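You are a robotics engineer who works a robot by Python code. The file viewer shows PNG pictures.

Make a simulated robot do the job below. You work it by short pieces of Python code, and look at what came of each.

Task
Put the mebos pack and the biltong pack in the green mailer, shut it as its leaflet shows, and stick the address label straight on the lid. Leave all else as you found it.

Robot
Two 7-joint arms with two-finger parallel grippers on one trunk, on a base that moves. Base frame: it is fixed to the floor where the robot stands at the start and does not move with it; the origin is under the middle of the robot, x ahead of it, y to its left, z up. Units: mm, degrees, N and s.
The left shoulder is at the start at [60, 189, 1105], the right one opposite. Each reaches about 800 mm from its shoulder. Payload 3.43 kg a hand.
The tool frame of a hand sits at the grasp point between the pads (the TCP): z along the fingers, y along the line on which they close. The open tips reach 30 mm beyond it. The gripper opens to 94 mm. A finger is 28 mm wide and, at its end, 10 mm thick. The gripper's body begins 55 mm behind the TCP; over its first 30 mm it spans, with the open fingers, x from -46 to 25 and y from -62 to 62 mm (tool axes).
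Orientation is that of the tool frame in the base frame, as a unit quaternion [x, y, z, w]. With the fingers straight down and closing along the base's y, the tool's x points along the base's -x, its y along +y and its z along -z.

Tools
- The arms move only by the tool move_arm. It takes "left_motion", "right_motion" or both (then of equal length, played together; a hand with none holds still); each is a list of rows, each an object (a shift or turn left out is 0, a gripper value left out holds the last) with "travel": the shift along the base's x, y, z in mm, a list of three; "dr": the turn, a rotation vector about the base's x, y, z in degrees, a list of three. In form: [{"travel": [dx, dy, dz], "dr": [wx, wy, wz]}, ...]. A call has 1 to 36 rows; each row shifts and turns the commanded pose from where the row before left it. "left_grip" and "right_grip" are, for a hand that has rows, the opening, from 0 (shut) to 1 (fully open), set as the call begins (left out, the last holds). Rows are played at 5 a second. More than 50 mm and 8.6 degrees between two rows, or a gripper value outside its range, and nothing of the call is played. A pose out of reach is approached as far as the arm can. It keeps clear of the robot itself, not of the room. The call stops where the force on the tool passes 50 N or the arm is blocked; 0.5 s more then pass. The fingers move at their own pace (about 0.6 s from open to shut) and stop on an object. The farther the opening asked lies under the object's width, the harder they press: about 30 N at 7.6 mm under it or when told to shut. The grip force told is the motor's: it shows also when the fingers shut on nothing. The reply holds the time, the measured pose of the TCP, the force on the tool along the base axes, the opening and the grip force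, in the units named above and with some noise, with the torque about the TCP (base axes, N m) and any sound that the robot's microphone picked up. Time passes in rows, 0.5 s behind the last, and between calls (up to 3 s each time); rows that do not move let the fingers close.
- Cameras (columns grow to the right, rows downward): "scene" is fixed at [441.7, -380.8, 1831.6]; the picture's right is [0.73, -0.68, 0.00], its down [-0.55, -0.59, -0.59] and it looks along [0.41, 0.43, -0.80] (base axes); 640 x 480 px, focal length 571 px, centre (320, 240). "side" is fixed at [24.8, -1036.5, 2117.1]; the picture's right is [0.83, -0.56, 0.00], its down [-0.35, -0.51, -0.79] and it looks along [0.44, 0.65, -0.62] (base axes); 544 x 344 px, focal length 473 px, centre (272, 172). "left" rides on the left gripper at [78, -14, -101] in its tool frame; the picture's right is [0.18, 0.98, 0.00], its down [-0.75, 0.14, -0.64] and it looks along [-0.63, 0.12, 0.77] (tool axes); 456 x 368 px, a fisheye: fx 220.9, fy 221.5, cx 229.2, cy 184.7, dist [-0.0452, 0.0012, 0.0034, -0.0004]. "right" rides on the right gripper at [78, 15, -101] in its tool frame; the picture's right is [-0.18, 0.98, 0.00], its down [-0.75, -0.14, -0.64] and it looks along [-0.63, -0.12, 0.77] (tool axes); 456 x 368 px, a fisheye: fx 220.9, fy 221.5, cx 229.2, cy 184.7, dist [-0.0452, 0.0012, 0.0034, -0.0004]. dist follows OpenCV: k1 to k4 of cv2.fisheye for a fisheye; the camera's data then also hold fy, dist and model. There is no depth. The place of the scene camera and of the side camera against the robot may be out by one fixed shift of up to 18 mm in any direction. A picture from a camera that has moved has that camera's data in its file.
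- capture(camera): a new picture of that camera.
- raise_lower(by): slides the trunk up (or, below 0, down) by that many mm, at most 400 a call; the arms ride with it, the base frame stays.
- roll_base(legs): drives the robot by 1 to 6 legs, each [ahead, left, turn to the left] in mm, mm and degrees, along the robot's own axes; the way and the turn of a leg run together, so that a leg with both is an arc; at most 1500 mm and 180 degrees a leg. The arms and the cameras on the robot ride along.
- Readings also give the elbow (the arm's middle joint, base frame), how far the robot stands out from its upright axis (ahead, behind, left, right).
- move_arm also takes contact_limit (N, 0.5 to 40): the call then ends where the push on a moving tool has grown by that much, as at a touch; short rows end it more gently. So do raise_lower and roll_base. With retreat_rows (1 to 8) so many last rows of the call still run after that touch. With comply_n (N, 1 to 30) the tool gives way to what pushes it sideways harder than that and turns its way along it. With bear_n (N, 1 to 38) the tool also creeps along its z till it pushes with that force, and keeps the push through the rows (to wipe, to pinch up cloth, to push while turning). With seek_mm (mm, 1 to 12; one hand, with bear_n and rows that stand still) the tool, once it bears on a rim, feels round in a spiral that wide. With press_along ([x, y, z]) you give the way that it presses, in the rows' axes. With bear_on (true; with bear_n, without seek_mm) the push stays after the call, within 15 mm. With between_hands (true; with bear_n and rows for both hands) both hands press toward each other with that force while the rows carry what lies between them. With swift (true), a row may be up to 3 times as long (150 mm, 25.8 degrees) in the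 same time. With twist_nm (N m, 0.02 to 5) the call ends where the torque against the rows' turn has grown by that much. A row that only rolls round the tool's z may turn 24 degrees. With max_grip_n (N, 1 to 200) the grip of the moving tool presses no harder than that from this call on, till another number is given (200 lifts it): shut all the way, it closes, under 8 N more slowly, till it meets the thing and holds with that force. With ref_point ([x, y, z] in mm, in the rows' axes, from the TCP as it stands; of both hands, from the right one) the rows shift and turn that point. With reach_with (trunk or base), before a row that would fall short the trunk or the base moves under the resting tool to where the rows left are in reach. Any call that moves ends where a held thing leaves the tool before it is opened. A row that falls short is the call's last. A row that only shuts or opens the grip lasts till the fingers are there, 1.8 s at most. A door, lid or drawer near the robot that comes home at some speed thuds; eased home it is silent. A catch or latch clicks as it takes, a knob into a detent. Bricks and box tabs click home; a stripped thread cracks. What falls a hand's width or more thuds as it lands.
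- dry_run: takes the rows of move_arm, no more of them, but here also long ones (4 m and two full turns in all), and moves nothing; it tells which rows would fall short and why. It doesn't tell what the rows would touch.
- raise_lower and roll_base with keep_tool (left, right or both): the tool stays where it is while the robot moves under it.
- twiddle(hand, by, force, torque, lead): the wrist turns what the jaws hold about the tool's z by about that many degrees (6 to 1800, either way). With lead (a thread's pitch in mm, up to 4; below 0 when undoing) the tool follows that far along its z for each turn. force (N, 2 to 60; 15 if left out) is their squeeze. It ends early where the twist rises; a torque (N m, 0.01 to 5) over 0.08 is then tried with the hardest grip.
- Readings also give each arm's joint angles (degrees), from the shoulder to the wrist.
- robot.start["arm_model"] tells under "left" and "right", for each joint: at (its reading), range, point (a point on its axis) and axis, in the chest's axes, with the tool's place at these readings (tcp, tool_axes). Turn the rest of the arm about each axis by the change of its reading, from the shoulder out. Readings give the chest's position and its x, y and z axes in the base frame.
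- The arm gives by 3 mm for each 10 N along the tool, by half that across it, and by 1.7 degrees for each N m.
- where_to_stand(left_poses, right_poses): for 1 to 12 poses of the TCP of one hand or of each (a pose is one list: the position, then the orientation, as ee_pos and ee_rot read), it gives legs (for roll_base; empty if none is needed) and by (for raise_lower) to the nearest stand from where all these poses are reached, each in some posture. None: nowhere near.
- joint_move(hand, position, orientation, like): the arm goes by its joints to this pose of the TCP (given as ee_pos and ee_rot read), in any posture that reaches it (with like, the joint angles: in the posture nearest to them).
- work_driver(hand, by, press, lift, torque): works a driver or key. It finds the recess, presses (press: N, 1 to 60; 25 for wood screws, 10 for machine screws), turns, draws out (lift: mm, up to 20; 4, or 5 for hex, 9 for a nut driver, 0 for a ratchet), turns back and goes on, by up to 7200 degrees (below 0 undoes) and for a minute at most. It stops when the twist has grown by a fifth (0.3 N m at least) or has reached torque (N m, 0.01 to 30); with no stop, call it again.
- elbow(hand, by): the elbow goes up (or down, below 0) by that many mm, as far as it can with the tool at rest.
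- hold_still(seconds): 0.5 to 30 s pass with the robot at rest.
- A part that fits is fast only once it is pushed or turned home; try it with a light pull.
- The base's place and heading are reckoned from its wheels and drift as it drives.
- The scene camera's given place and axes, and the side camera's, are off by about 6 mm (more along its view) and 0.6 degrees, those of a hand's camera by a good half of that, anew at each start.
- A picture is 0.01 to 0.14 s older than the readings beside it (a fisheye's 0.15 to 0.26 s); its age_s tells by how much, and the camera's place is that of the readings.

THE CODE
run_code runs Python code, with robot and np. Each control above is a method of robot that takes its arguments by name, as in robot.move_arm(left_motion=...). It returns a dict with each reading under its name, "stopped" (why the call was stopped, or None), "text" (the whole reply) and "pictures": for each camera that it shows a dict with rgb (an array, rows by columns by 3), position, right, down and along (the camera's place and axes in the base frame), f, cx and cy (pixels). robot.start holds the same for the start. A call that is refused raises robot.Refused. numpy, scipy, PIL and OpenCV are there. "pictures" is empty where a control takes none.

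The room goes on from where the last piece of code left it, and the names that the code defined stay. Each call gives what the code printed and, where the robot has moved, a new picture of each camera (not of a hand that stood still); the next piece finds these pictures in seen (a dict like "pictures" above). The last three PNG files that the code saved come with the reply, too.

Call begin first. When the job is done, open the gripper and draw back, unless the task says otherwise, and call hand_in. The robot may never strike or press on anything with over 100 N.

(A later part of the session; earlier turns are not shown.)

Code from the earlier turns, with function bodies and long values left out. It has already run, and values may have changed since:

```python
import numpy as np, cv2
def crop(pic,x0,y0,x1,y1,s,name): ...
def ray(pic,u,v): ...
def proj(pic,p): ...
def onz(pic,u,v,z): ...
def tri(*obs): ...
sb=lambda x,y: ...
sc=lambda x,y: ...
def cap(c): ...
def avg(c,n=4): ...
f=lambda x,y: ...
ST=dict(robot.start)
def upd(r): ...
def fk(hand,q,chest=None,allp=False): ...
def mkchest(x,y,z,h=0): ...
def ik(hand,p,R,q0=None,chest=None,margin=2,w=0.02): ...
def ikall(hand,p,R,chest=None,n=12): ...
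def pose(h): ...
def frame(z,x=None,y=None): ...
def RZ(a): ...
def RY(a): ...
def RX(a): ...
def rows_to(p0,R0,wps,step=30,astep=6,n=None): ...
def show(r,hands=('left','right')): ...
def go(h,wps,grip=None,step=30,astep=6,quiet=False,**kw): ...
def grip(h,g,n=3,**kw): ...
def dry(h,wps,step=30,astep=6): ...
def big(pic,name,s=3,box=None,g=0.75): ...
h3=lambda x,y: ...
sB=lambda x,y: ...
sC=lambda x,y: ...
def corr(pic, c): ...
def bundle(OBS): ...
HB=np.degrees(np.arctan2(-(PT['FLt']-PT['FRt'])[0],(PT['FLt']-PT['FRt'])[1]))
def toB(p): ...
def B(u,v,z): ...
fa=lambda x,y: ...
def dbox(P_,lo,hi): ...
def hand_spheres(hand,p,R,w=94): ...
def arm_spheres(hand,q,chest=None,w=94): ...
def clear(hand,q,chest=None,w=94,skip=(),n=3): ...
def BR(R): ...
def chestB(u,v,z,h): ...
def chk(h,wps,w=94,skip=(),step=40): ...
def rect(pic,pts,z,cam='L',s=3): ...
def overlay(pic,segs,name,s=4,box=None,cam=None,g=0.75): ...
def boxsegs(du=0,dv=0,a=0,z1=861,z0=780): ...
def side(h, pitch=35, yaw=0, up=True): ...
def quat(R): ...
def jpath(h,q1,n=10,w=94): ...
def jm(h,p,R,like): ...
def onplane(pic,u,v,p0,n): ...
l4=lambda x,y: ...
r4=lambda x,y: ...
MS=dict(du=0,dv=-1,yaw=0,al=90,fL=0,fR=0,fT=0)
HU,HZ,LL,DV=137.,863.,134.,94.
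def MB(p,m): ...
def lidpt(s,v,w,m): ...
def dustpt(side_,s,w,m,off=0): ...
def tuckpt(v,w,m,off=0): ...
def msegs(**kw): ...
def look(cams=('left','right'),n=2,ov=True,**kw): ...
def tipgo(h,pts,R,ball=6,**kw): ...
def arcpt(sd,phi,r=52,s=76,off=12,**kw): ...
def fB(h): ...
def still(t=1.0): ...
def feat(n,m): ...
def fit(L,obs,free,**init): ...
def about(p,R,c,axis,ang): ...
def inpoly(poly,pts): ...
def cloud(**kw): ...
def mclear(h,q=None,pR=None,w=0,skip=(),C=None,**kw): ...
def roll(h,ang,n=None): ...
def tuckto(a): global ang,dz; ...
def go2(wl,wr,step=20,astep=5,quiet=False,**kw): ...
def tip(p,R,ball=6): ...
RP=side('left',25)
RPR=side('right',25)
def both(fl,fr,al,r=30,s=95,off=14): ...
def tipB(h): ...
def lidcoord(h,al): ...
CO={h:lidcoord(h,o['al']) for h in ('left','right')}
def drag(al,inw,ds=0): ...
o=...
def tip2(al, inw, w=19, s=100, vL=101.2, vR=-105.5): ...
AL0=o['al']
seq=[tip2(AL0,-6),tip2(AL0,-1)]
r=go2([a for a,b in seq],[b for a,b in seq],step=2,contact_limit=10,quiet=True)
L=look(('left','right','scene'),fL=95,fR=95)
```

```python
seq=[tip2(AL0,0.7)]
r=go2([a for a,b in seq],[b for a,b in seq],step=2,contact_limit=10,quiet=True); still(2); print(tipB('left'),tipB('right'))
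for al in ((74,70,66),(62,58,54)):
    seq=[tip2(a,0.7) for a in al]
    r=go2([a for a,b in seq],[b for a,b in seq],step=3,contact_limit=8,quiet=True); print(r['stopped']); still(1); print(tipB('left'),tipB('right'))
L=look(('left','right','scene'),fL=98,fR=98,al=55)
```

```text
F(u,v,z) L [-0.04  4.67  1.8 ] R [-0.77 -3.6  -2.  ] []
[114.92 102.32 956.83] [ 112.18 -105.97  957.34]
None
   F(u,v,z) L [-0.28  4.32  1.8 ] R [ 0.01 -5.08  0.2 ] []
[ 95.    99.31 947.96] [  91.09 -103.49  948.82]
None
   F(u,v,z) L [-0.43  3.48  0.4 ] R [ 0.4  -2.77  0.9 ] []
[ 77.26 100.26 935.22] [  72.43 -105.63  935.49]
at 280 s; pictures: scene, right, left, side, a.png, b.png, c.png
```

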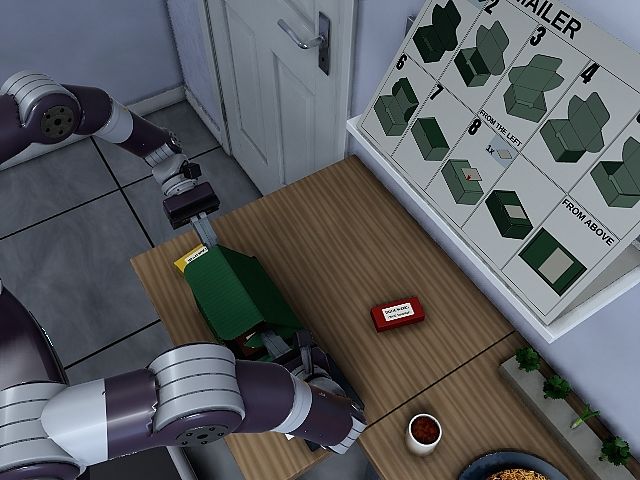

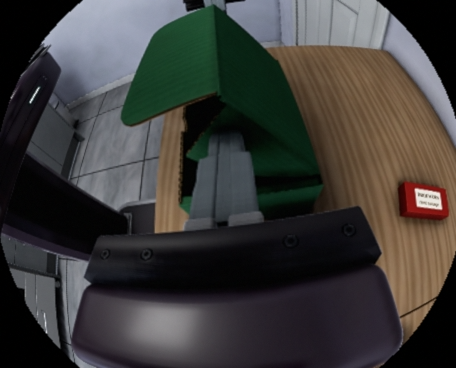

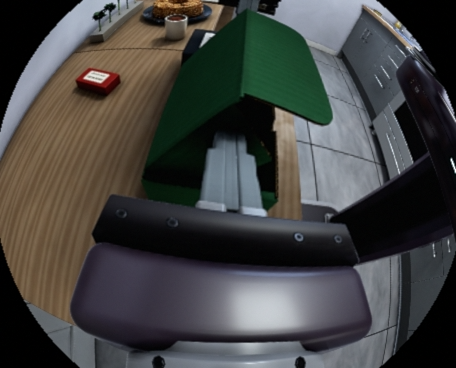

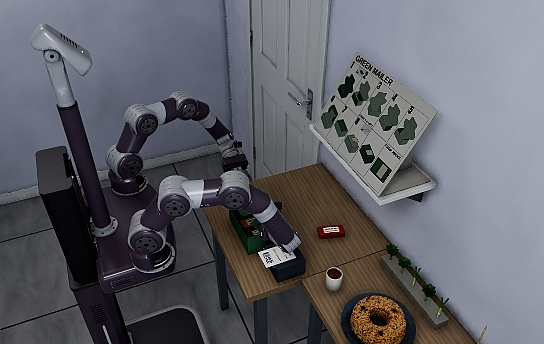

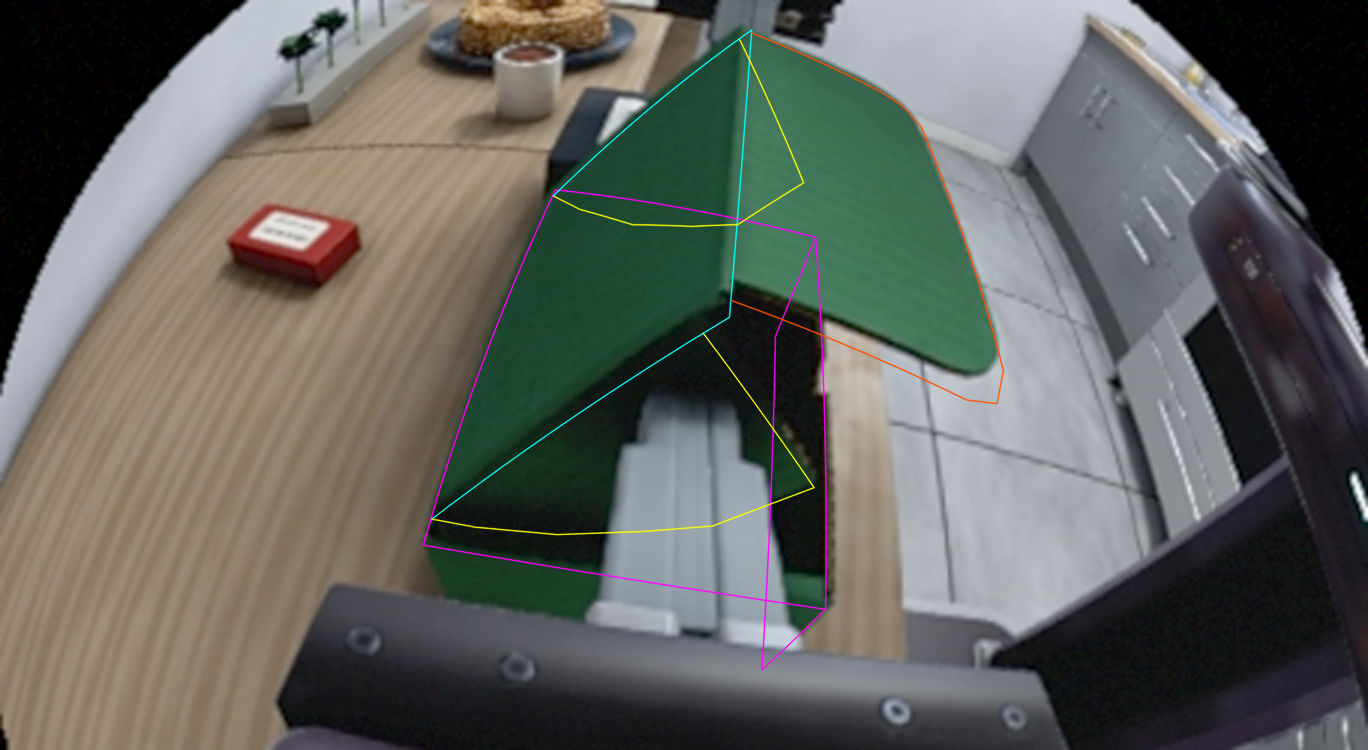

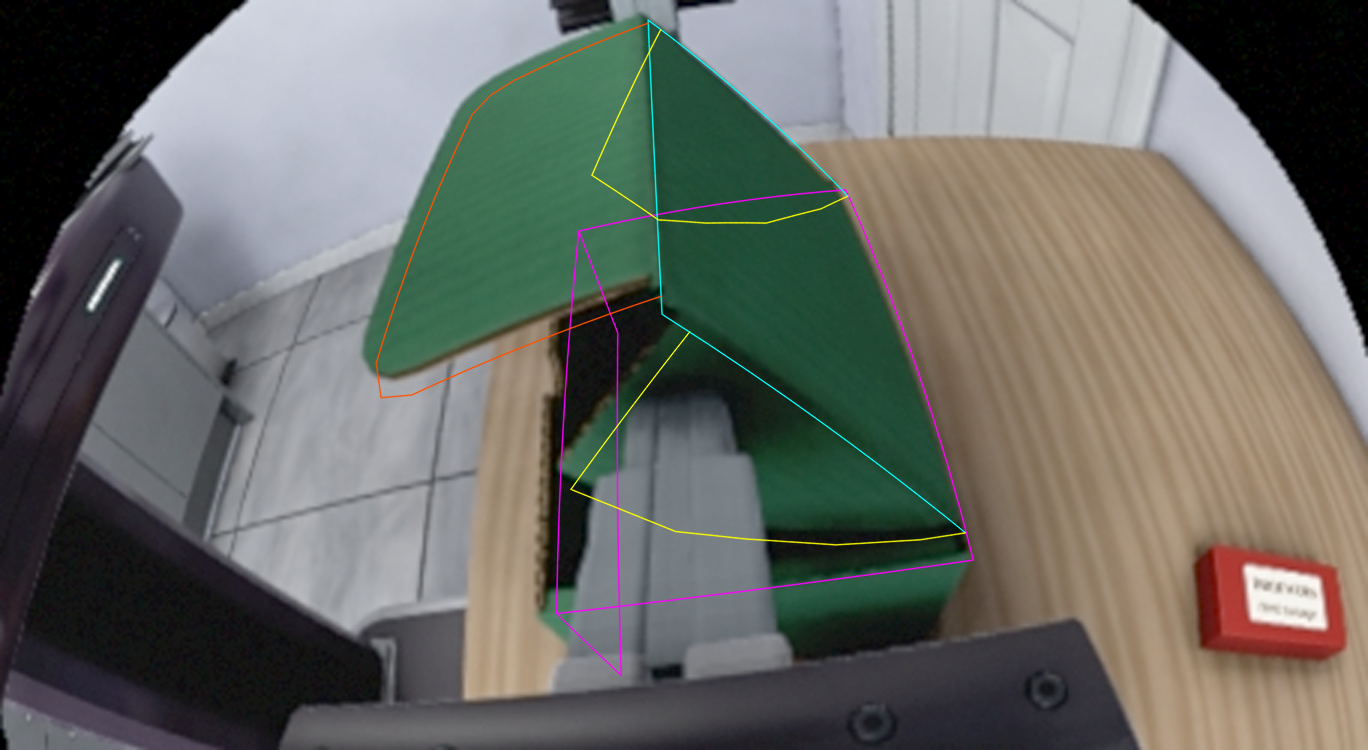

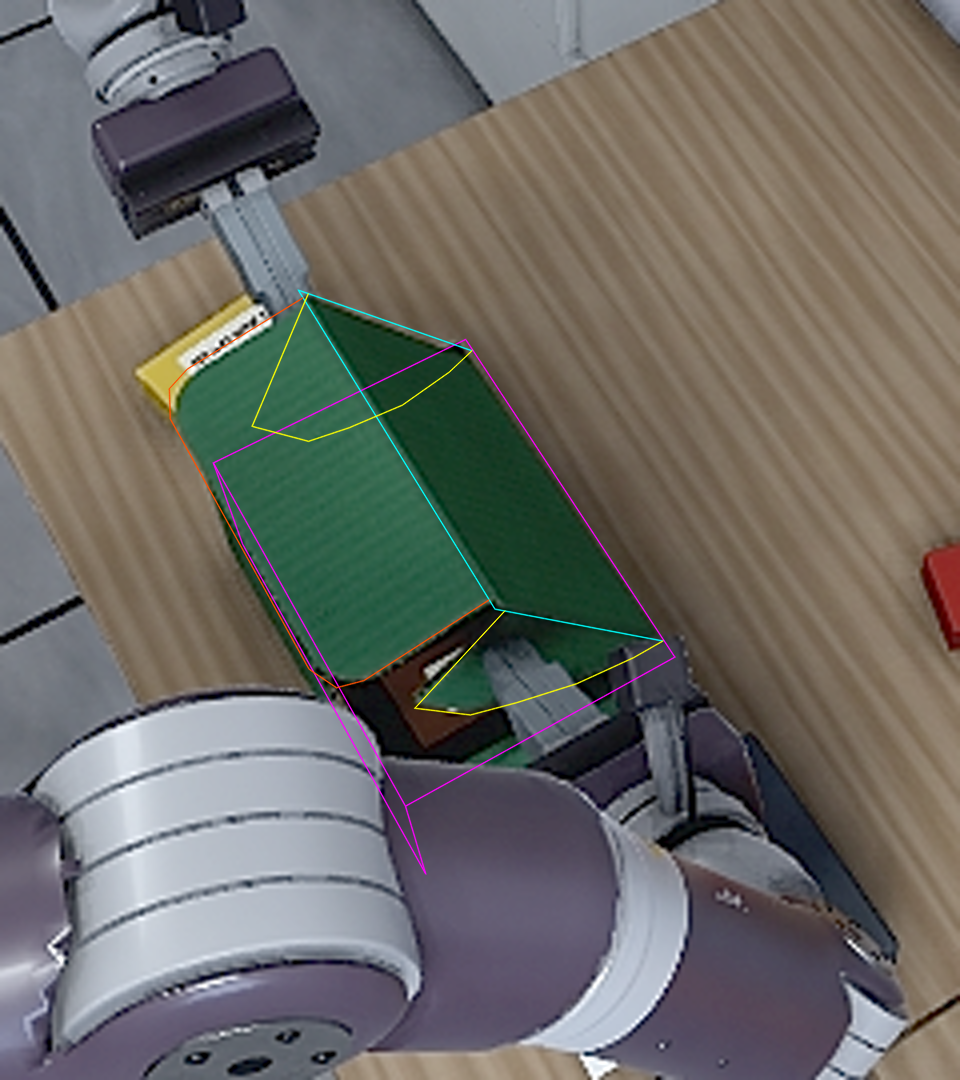

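```python
for al in ((50,46,42),(38,35,32)):
    seq=[tip2(a,0.5) for a in al]
    r=go2([a for a,b in seq],[b for a,b in seq],step=3,contact_limit=8,quiet=True); print(r['stopped']); still(1); print(tipB('left'),tipB('right'))
L=look(('left','right','scene'),fL=98,fR=98,al=34)
```

```text
None
   F(u,v,z) L [-0.02  2.33 -0.7 ] R [-0.12 -3.78  1.8 ] []
[ 61.55  99.49 917.05] [  58.23 -104.81  917.46]
None
   F(u,v,z) L [0.95 1.49 0.1 ] R [-1.82 -2.26  1.5 ] []
[ 52.46 101.7  902.7 ] [  47.85 -103.79  901.81]
at 286 s; pictures: scene, right, left, side, a.png, b.png, c.png
```

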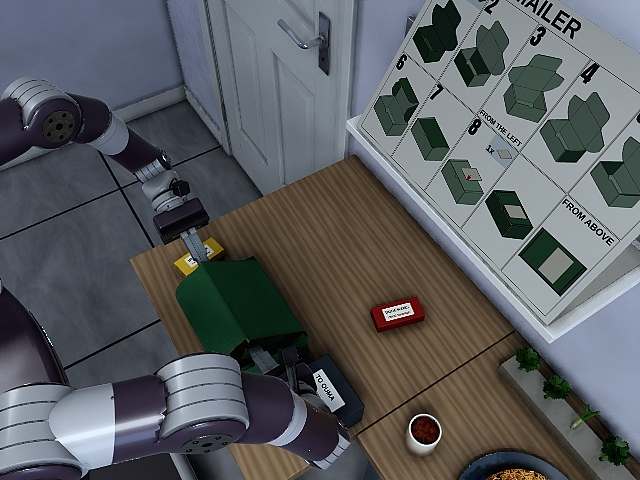

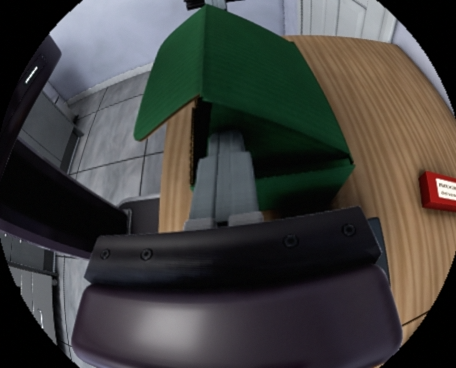

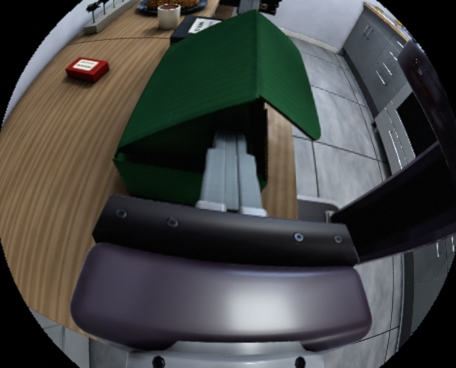

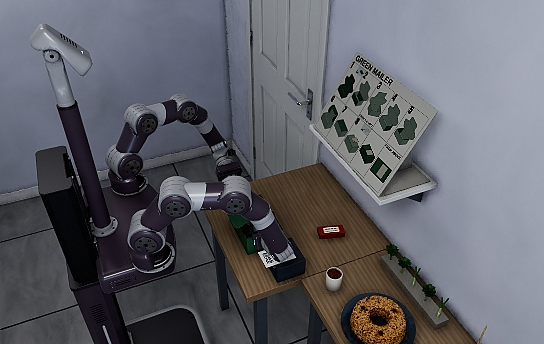

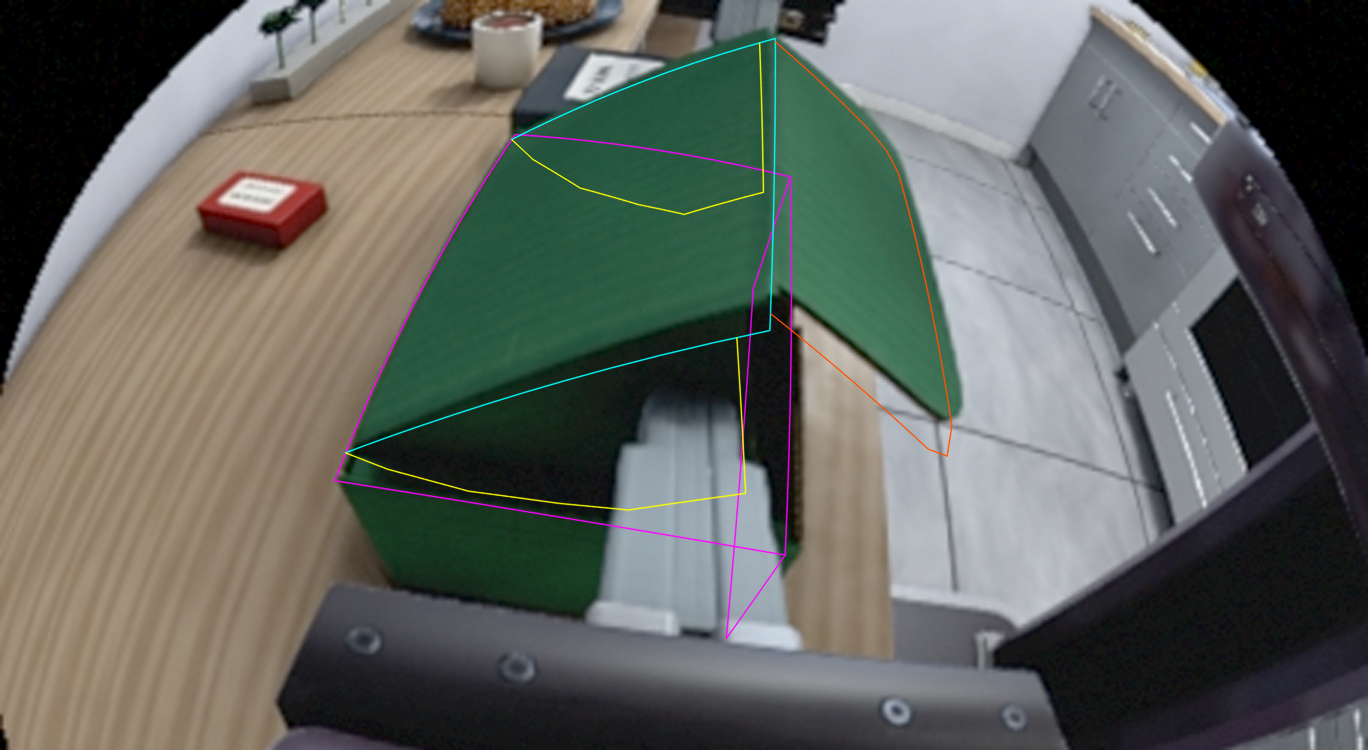

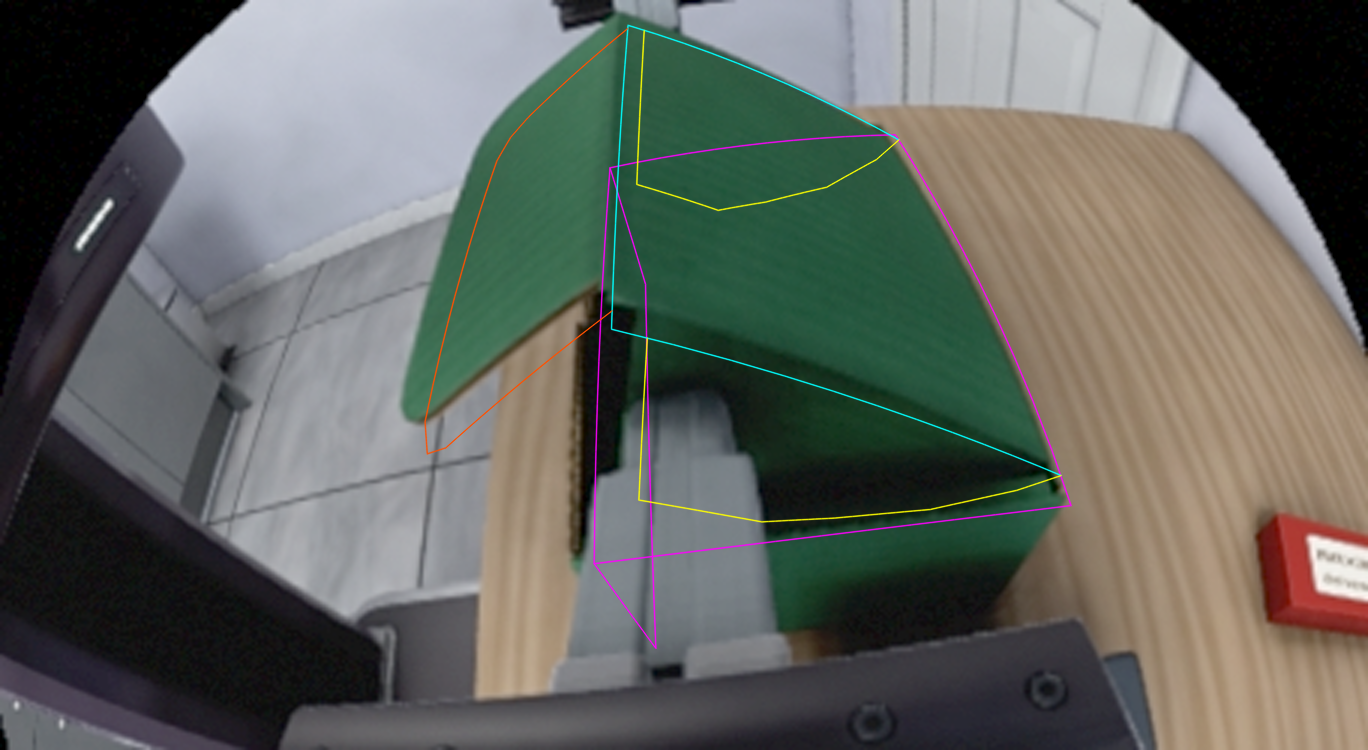

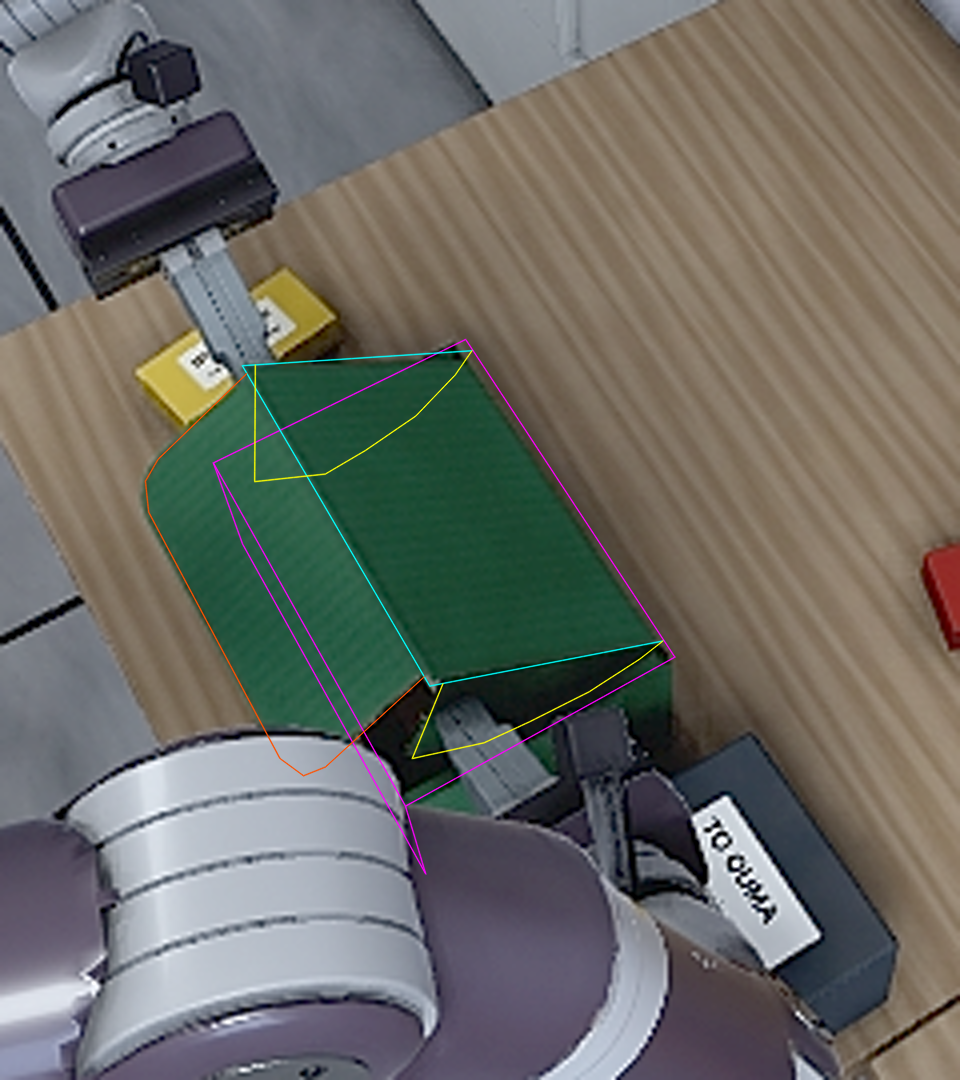

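```python
seq=[tip2(32,-6),tip2(32,-12)]
r=go2([a for a,b in seq],[b for a,b in seq],step=1.5,contact_limit=8,quiet=True)
seq=[tip2(40,-50)]
r=go2([a for a,b in seq],[b for a,b in seq],step=12,quiet=True); still(2)
L=look(('left','right','scene'),fL=89,fR=89,al=40,du=12)
```

```text
F(u,v,z) L [ 0.21 -0.06  0.2 ] R [-0.62 -0.52  0.4 ] []
at 292 s; pictures: scene, right, left, side, a.png, b.png, c.png
```

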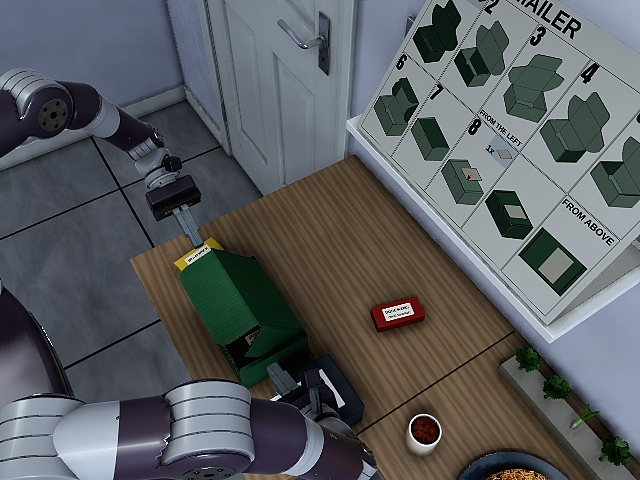

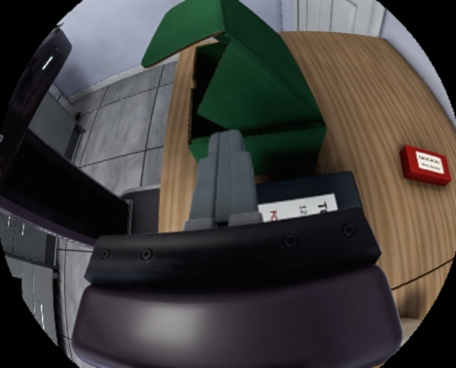

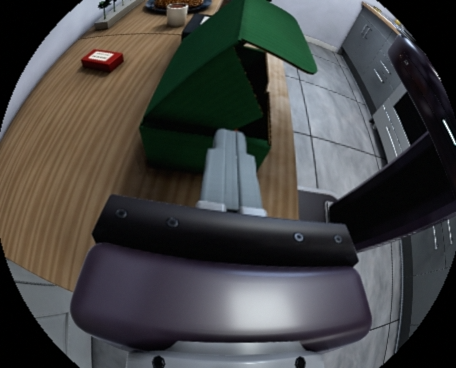

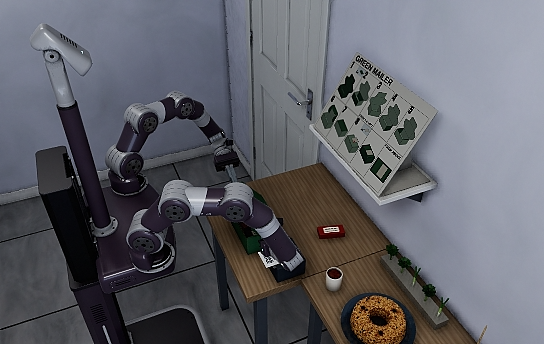

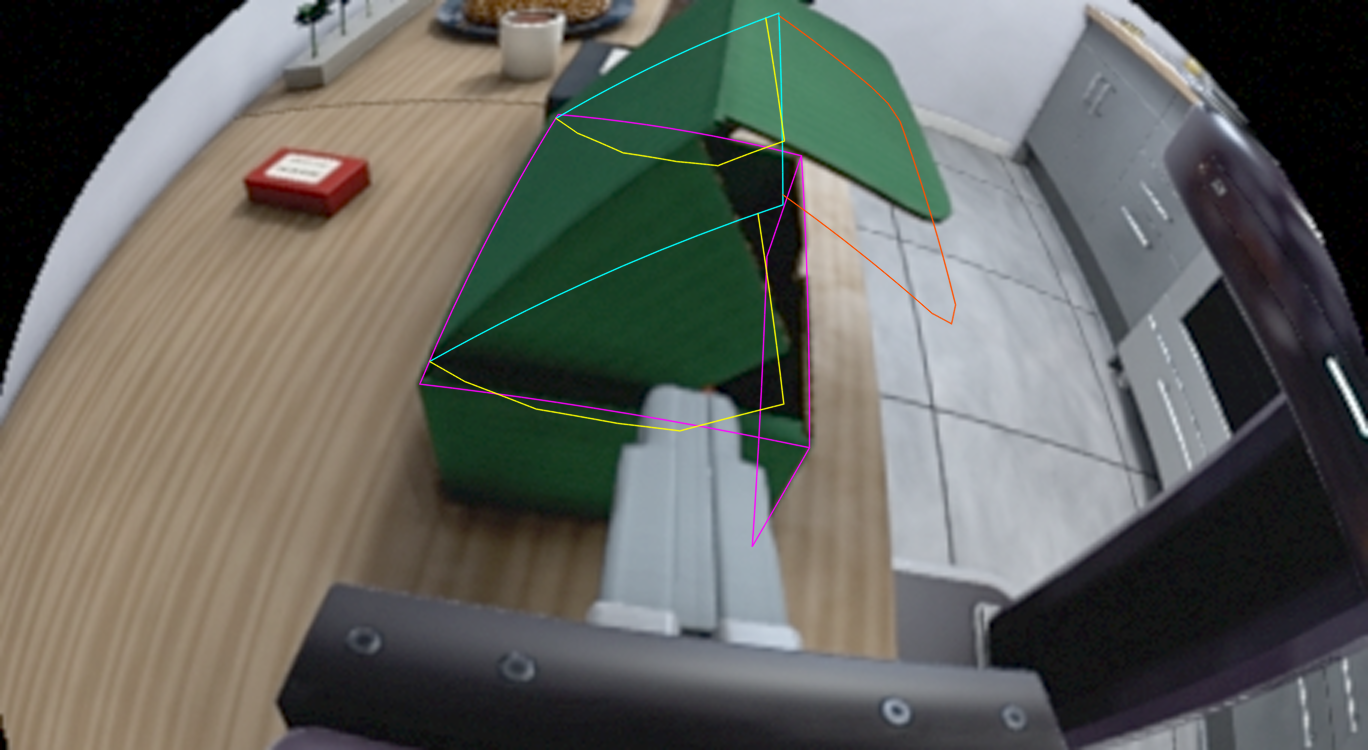

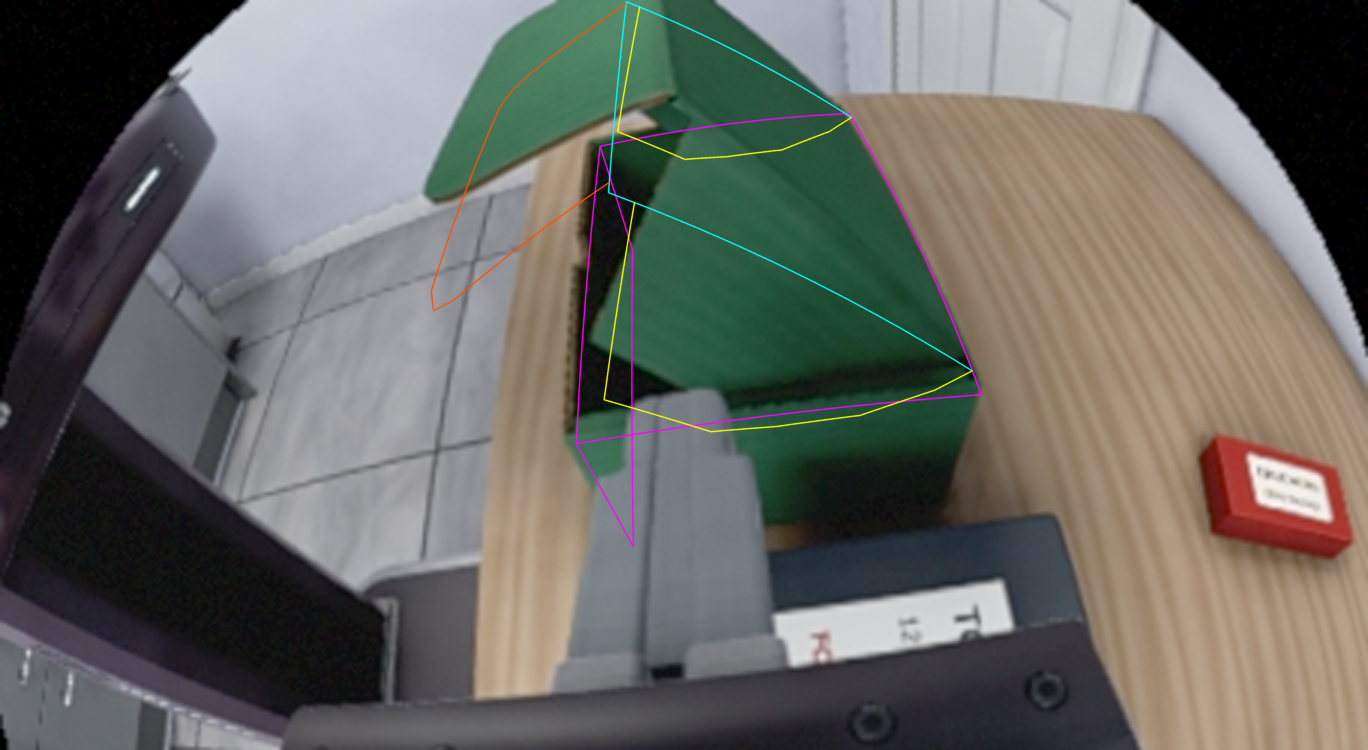

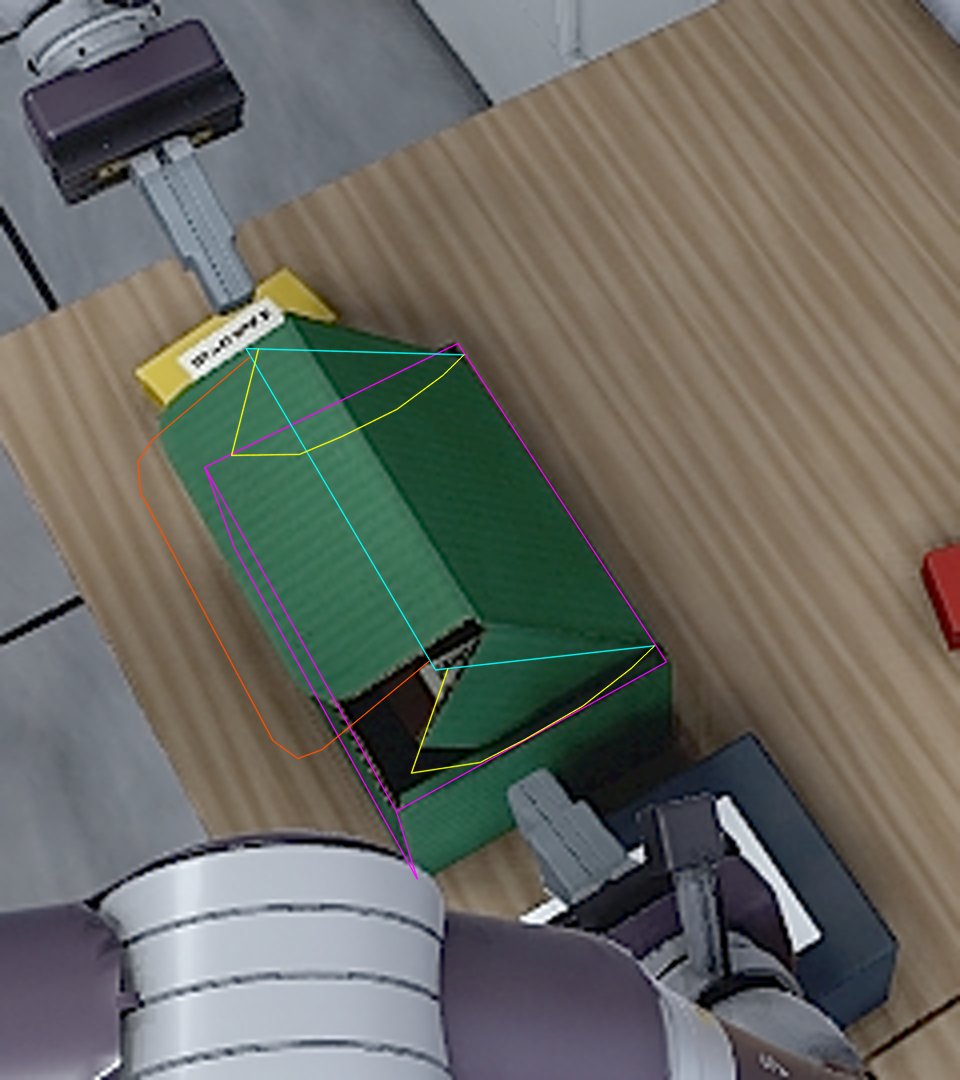

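```python
o=fit(L,[('scene','FLt',(207,470)),('scene','FRt',(402,810)),('scene','BRt',(668,660)),('scene','cR',(476,619)),('scene','cL',(296,315)),('scene','dR',(418,746)),('right','FRt',(567,441)),('right','FLt',(589,141)),('right','dR',(590,344)),('right','cR',(676,95)),('right','BRt',(978,394)),('left','dL',(790,348)),('left','cL',(724,120)),('left','FLt',(810,445)),('left','BLt',(419,384)),('left','tL',(945,217)),('right','tR',(428,195))],['du','dv','yaw','al','fT'],al=52,fL=89,fR=89)
MS.update(o); MS.update(fL=89,fR=89)
def fwd(yaw,pitch,camside):
    z=RZ(yaw)@np.array([np.cos(np.radians(pitch)),0,-np.sin(np.radians(pitch))]); return BR(frame(z,x=[0,camside,0]))
for cs in (1,-1):
    for p in (B(-45,20,925),B(-15,20,890)):
        print(cs,ikall('right',p,fwd(12,15,cs),None,8)[:3])
print(ST['right_joint angles'])
```

```text
{'du': 11.6, 'dv': -3.0, 'yaw': -1.2, 'al': 52.7, 'fT': 64.7} [1.  1.8 1.  2.  2.8 1.5 2.5 3.8 1.4 1.2 0.7 0.9 4.1 0.7 0.6 4.7 3. ]
1 [array([-61.9,  20.4,  62.9, 110. ,  48.2, -83.7, 103.4]), array([118.1, 115.7,  77.5, 100.5, -56.7, -62.4, -34.5]), array([-61.9,  37.5,  40.4, 124.4,  47.9, -89.8, 110.1])]
1 [array([-54.5,  28.6,  63.8, 101. ,  41.1, -85. , 102.2]), array([125.6, 122.9,  70.9,  96. , -53.5, -54.4, -35.3]), array([-54.5,  45.1,  40.2, 116.7,  40.9, -91.5, 107.8])]
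-1 [array([-61.9,  39.6,  37.5, 126.2,  47.8, -90.5, -69.2]), array([118.1, 141.9,  44.7, 121.7, -51.6, -70.9, 132.7]), array([-61.9,  37.3,  40.7, 124.2,  47.8, -89.7, -70. ])]
-1 [array([-54.4,  44.6,  41. , 116.2,  40.9, -91.4, -72.3]), array([125.6, 144.8,  39.8, 117. , -47.8, -61.9, 134. ]), array([-54.4,  44.9,  40.5, 116.5,  40.9, -91.5, -72.2])]
[25.0, 40.3, 37.8, 74.5, -122.9, -78.6, -155.0]
at 292 s; pictures: none, as the robot has not moved
```

```python
for chs in [(-490,20,1105,-15),(-490,20,1050,-15),(-480,0,1105,0),(-500,30,1105,-22)]:
    c=chestB(*chs); print(chs)
    for nm,p,R in [('lidL',B(125,78,930),side('left',32,10)),('lidL2',B(60,40,890),side('left',45,10))]:
        print('  ',nm,ik('left',p,R,ST['left_joint angles'],c))
    for cs,q7 in ((-1,-80),(1,100)):
        for nm,p,R in [('tuck',B(-45,15,925),fwd(20,15,cs)),('tuck2',B(-12,15,890),fwd(20,15,cs)),('label',B(15,-211,853),fwd(0,0,cs)),('place',B(10,-22,880),fwd(0,15,cs))]:
            print('  ',cs,nm,ik('right',p,R,[-30,30,40,110,20,-70,q7],c))
```

```text
(-490, 20, 1105, -15)
   lidL (array([  22.4,   44.8,   35. ,   57.4, -111.5,  -65.5, -131.6]), 0.0, 0.0)
   lidL2 (array([  14.4,   31.7,   44.5,   71.4, -111.2,  -48.2, -135.1]), 0.0, 0.0)
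   -1 tuck (array([-41.4,  33.1,  41.1, 106.5,   6.4, -75.5, -84.5]), 0.0, 0.0)
   -1 tuck2 (array([-38.7,  42.4,  39. ,  97.2,   3.8, -73.5, -84.7]), 0.0, 0.0)
   -1 label (array([ -8.5,  58.3,  42.5,  84.5,  -6.5, -95.2, -90.6]), 0.0, 0.0)
   -1 place (array([-42.9,  47. ,  35.6,  93.1,  28.5, -71.1, -92.1]), 0.0, 0.0)
   1 tuck (array([-41.5,  33. ,  41.1, 106.5,   6.4, -75.5,  95.5]), 0.0, 0.0)
   1 tuck2 (array([-38.8,  42.4,  39. ,  97.3,   3.8, -73.5,  95.3]), 0.0, 0.0)
   1 label (array([ -8.5,  58.2,  42.5,  84.5,  -6.5, -95.2,  89.4]), 0.0, 0.0)
   1 place (array([-42.9,  47. ,  35.6,  93.1,  28.5, -71.1,  87.9]), 0.0, 0.0)
(-490, 20, 1050, -15)
   lidL (array([  22.4,   38. ,   33.7,   60.3, -113.6,  -67.5, -126.3]), 0.0, 0.0)
   lidL2 (array([  14.4,   24.8,   41.7,   75.5, -115.7,  -50.5, -128.2]), 0.0, 0.0)
   -1 tuck (array([-41.4,  23.3,  37.6, 113.2,   6.6, -69.1, -85.3]), 0.0, 0.0)
   -1 tuck2 (array([-38.7,  32.4,  37.1, 104.1,   3.9, -68.5, -85. ]), 0.0, 0.0)
   -1 label (array([ -8.5,  46.5,  43.6,  92.9,  -6.5, -92.9, -90.3]), 0.0, 0.0)
   -1 place (array([-42.9,  37.2,  34.2,  99.9,  29.3, -67.2, -94.4]), 0.0, 0.0)
   1 tuck (array([-41.5,  23.3,  37.6, 113.2,   6.7, -69. ,  94.7]), 0.0, 0.0)
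   1 tuck2 (array([-38.8,  32.4,  37.1, 104.1,   3.9, -68.5,  95. ]), 0.0, 0.0)
   1 label (array([ -8.5,  46.5,  43.6,  92.9,  -6.5, -92.9,  89.7]), 0.0, 0.0)
   1 place (array([-42.9,  37.2,  34.2,  99.9,  29.3, -67.2,  85.6]), 0.0, 0.0)
(-480, 0, 1105, 0)
   lidL (array([   6.7,   54.4,   27.3,   48.5, -113.8,  -67.7, -124.5]), 0.0, 0.0)
   lidL2 (array([  -0.7,   39.3,   39. ,   63.8, -115.5,  -50.3, -128.3]), 0.0, 0.0)
   -1 tuck (array([-35.6,  29.4,  45.9, 113.3,  15.2, -83.2, -82.3]), 0.0, 0.0)
   -1 tuck2 (array([-31.4,  38.3,  44.6, 104.2,  11.1, -81.8, -83.2]), 0.0, 0.0)
   -1 label (array([   5.4,   54.3,   51.2,   90.4,   -5.6, -105.6,  -91.5]), 0.0, 0.0)
   -1 place (array([-35.6,  42.9,  40.7, 100.1,  35.1, -77.9, -87.8]), 0.0, 0.0)
   1 tuck (array([-35.6,  29.4,  45.9, 113.3,  15.2, -83.2,  97.7]), 0.0, 0.0)
   1 tuck2 (array([-31.4,  38.3,  44.6, 104.2,  11.1, -81.8,  96.8]), 0.0, 0.0)
   1 label (array([   5.4,   54.2,   51.2,   90.4,   -5.6, -105.6,   88.5]), 0.0, 0.0)
   1 place (array([-35.6,  42.9,  40.7, 100.1,  35.1, -77.9,  92.2]), 0.0, 0.0)
(-500, 30, 1105, -22)
   lidL (array([  30. ,   42.6,   36.6,   59.4, -111.2,  -65.4, -133.3]), 0.0, 0.0)
   lidL2 (array([  22. ,   29.9,   45.9,   73.3, -110.4,  -48. , -137. ]), 0.0, 0.0)
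   -1 tuck (array([-43.8,  35.6,  38.3, 102.2,   1.9, -71. , -84.7]), 0.0, 0.0)
   -1 tuck2 (array([-41.8,  45.2,  35.7,  92.9,  -0.2, -68.8, -84.5]), 0.0, 0.0)
   -1 label (array([-14.4,  61.3,  37.6,  80.2,  -7.6, -89.1, -89.9]), 0.0, 0.0)
   -1 place (array([-45.8,  49.8,  32.6,  88.8,  25.1, -66.9, -93.9]), 0.0, 0.0)
   1 tuck (array([-43.9,  35.6,  38.3, 102.2,   1.9, -71. ,  95.3]), 0.0, 0.0)
   1 tuck2 (array([-41.8,  45.2,  35.7,  92.9,  -0.2, -68.8,  95.4]), 0.0, 0.0)
   1 label (array([-14.4,  61.3,  37.6,  80.2,  -7.6, -89.1,  90.1]), 0.0, 0.0)
   1 place (array([-45.9,  49.8,  32.6,  88.7,  25.1, -66.8,  86.1]), 0.0, 0.0)
at 292 s; pictures: none, as the robot has not moved
```

```python
go2([(B(80,230,1000),RP)],[(B(60,-240,1000),RPR)],step=25,quiet=True)
x,y,h=ST['robot x, y, heading']
tgt=B(-490,20,0)-np.array([x,y,0]); d=RZ(-h)@tgt; print(d,HB-15-h)
r=upd(robot.roll_base(legs=[[float(d[0]),float(d[1]),0],[0,0,float(HB-15-h)]])); show(r); print(r['robot x, y, heading'],toB(np.r_[r['robot x, y, heading'][:2],0]), toB(pose('left')[0]),toB(pose('right')[0]))
```

```text
[-98.74  21.85   0.  ] -15.423467604999141
t=295.0 stopped=None
 left p=[ 653.5  220.9 1000. ] z=[-0.4  -0.81 -0.42] x=[-0.19 -0.38  0.91] F=[-0.5, 0.3, 0.0] w=0.0 gf=20.5 q=[28.7, 35.9, 36.8, 63.9, -127.6, -89.6, -143.1]
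 right p=[ 429.6 -190.8  999.8] z=[ 0.4   0.81 -0.43] x=[0.19 0.38 0.9 ] F=[0.0, 0.6, -0.5] w=0.1 gf=23.4 q=[31.8, 35.8, 31.6, 72.9, -129.5, -88.4, -147.0]
[132.0, 224.8, -25.7] [-486.98   26.95    0.  ] [  26.77  116.57 1000.  ] [-119.72 -328.59  999.8 ]
at 295 s; pictures: scene, right, left, side
```

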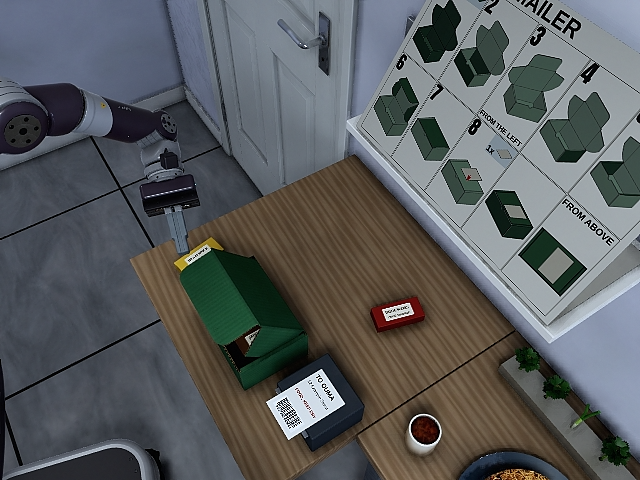

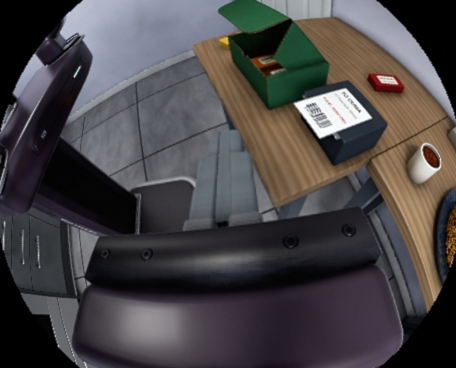

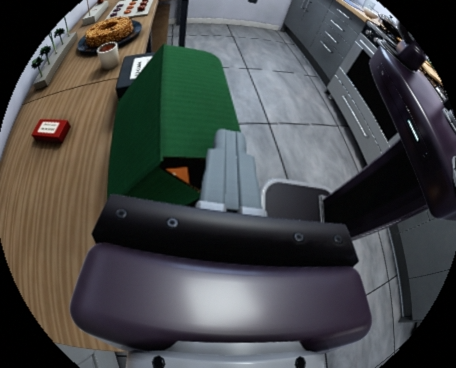

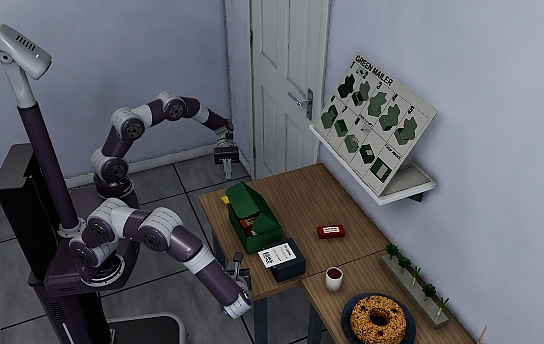

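```python
RL=side('left',32,10); RT=fwd(18,15,-1)
wl=[(B(60,175,1010),RL),(B(125,170,985),RL)]
chk('left',wl,0); dry('left',wl); go('left',wl,step=25)
wr=[(B(-60,-250,1000),BR(frame(RZ(55)@np.array([0.9,0,-0.42]),x=[0.5,-0.5,0.7]))),(B(-70,-130,970),RT),(B(-95,-20,930),RT)]
chk('right',wr,0); dry('right',wr)
```

```text
worst (157, 'yellow', 'hand', array([125., 170., 985.])) end q [  33.5   42.4   31.7   56.6 -119.6  -75.1 -129.2]
every row is in reach
t=296.9 stopped=None
 left p=[759.9 256.3 984.5] z=[-0.01 -0.85 -0.53] x=[ 0.   -0.53  0.85] F=[0.0, 0.0, -0.6] w=0.0 gf=20.0 q=[33.4, 41.0, 32.2, 57.0, -119.7, -75.5, -128.5]
worst (121, 'printer', 'hand', array([ -70., -130.,  970.])) end q [-41.5  22.3  55.9 110.6   7.9 -83.7 -84. ]
every row is in reach
at 297 s; pictures: scene, left, side
```

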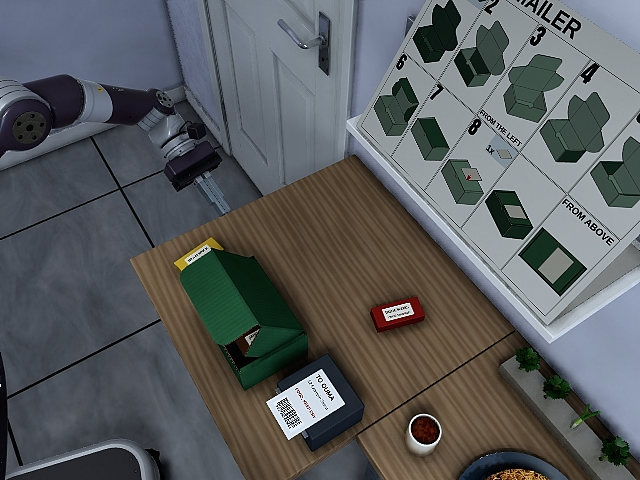

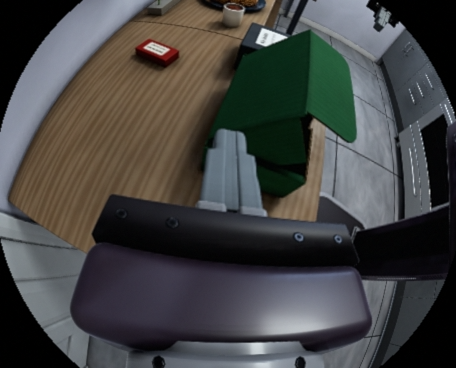

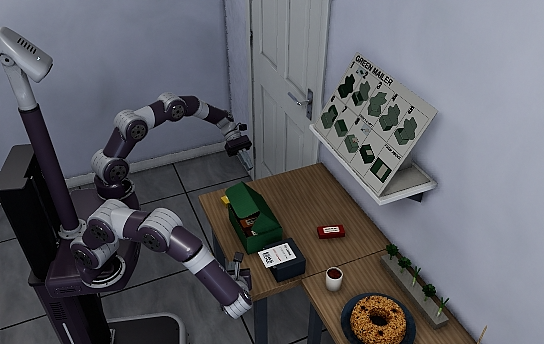

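```python
go('right',wr,step=25,astep=6)
L=look(('left','right','scene'),n=3)
```

```text
t=303.5 stopped=None
 right p=[509.5 108.5 930.2] z=[ 0.96  0.13 -0.26] x=[ 0.11 -0.99 -0.08] F=[-0.1, 0.4, -0.1] w=0.1 gf=23.5 q=[-40.9, 21.0, 57.3, 109.9, 7.2, -83.1, -84.0]
at 304 s; pictures: scene, right, side, a.png, b.png, c.png
```

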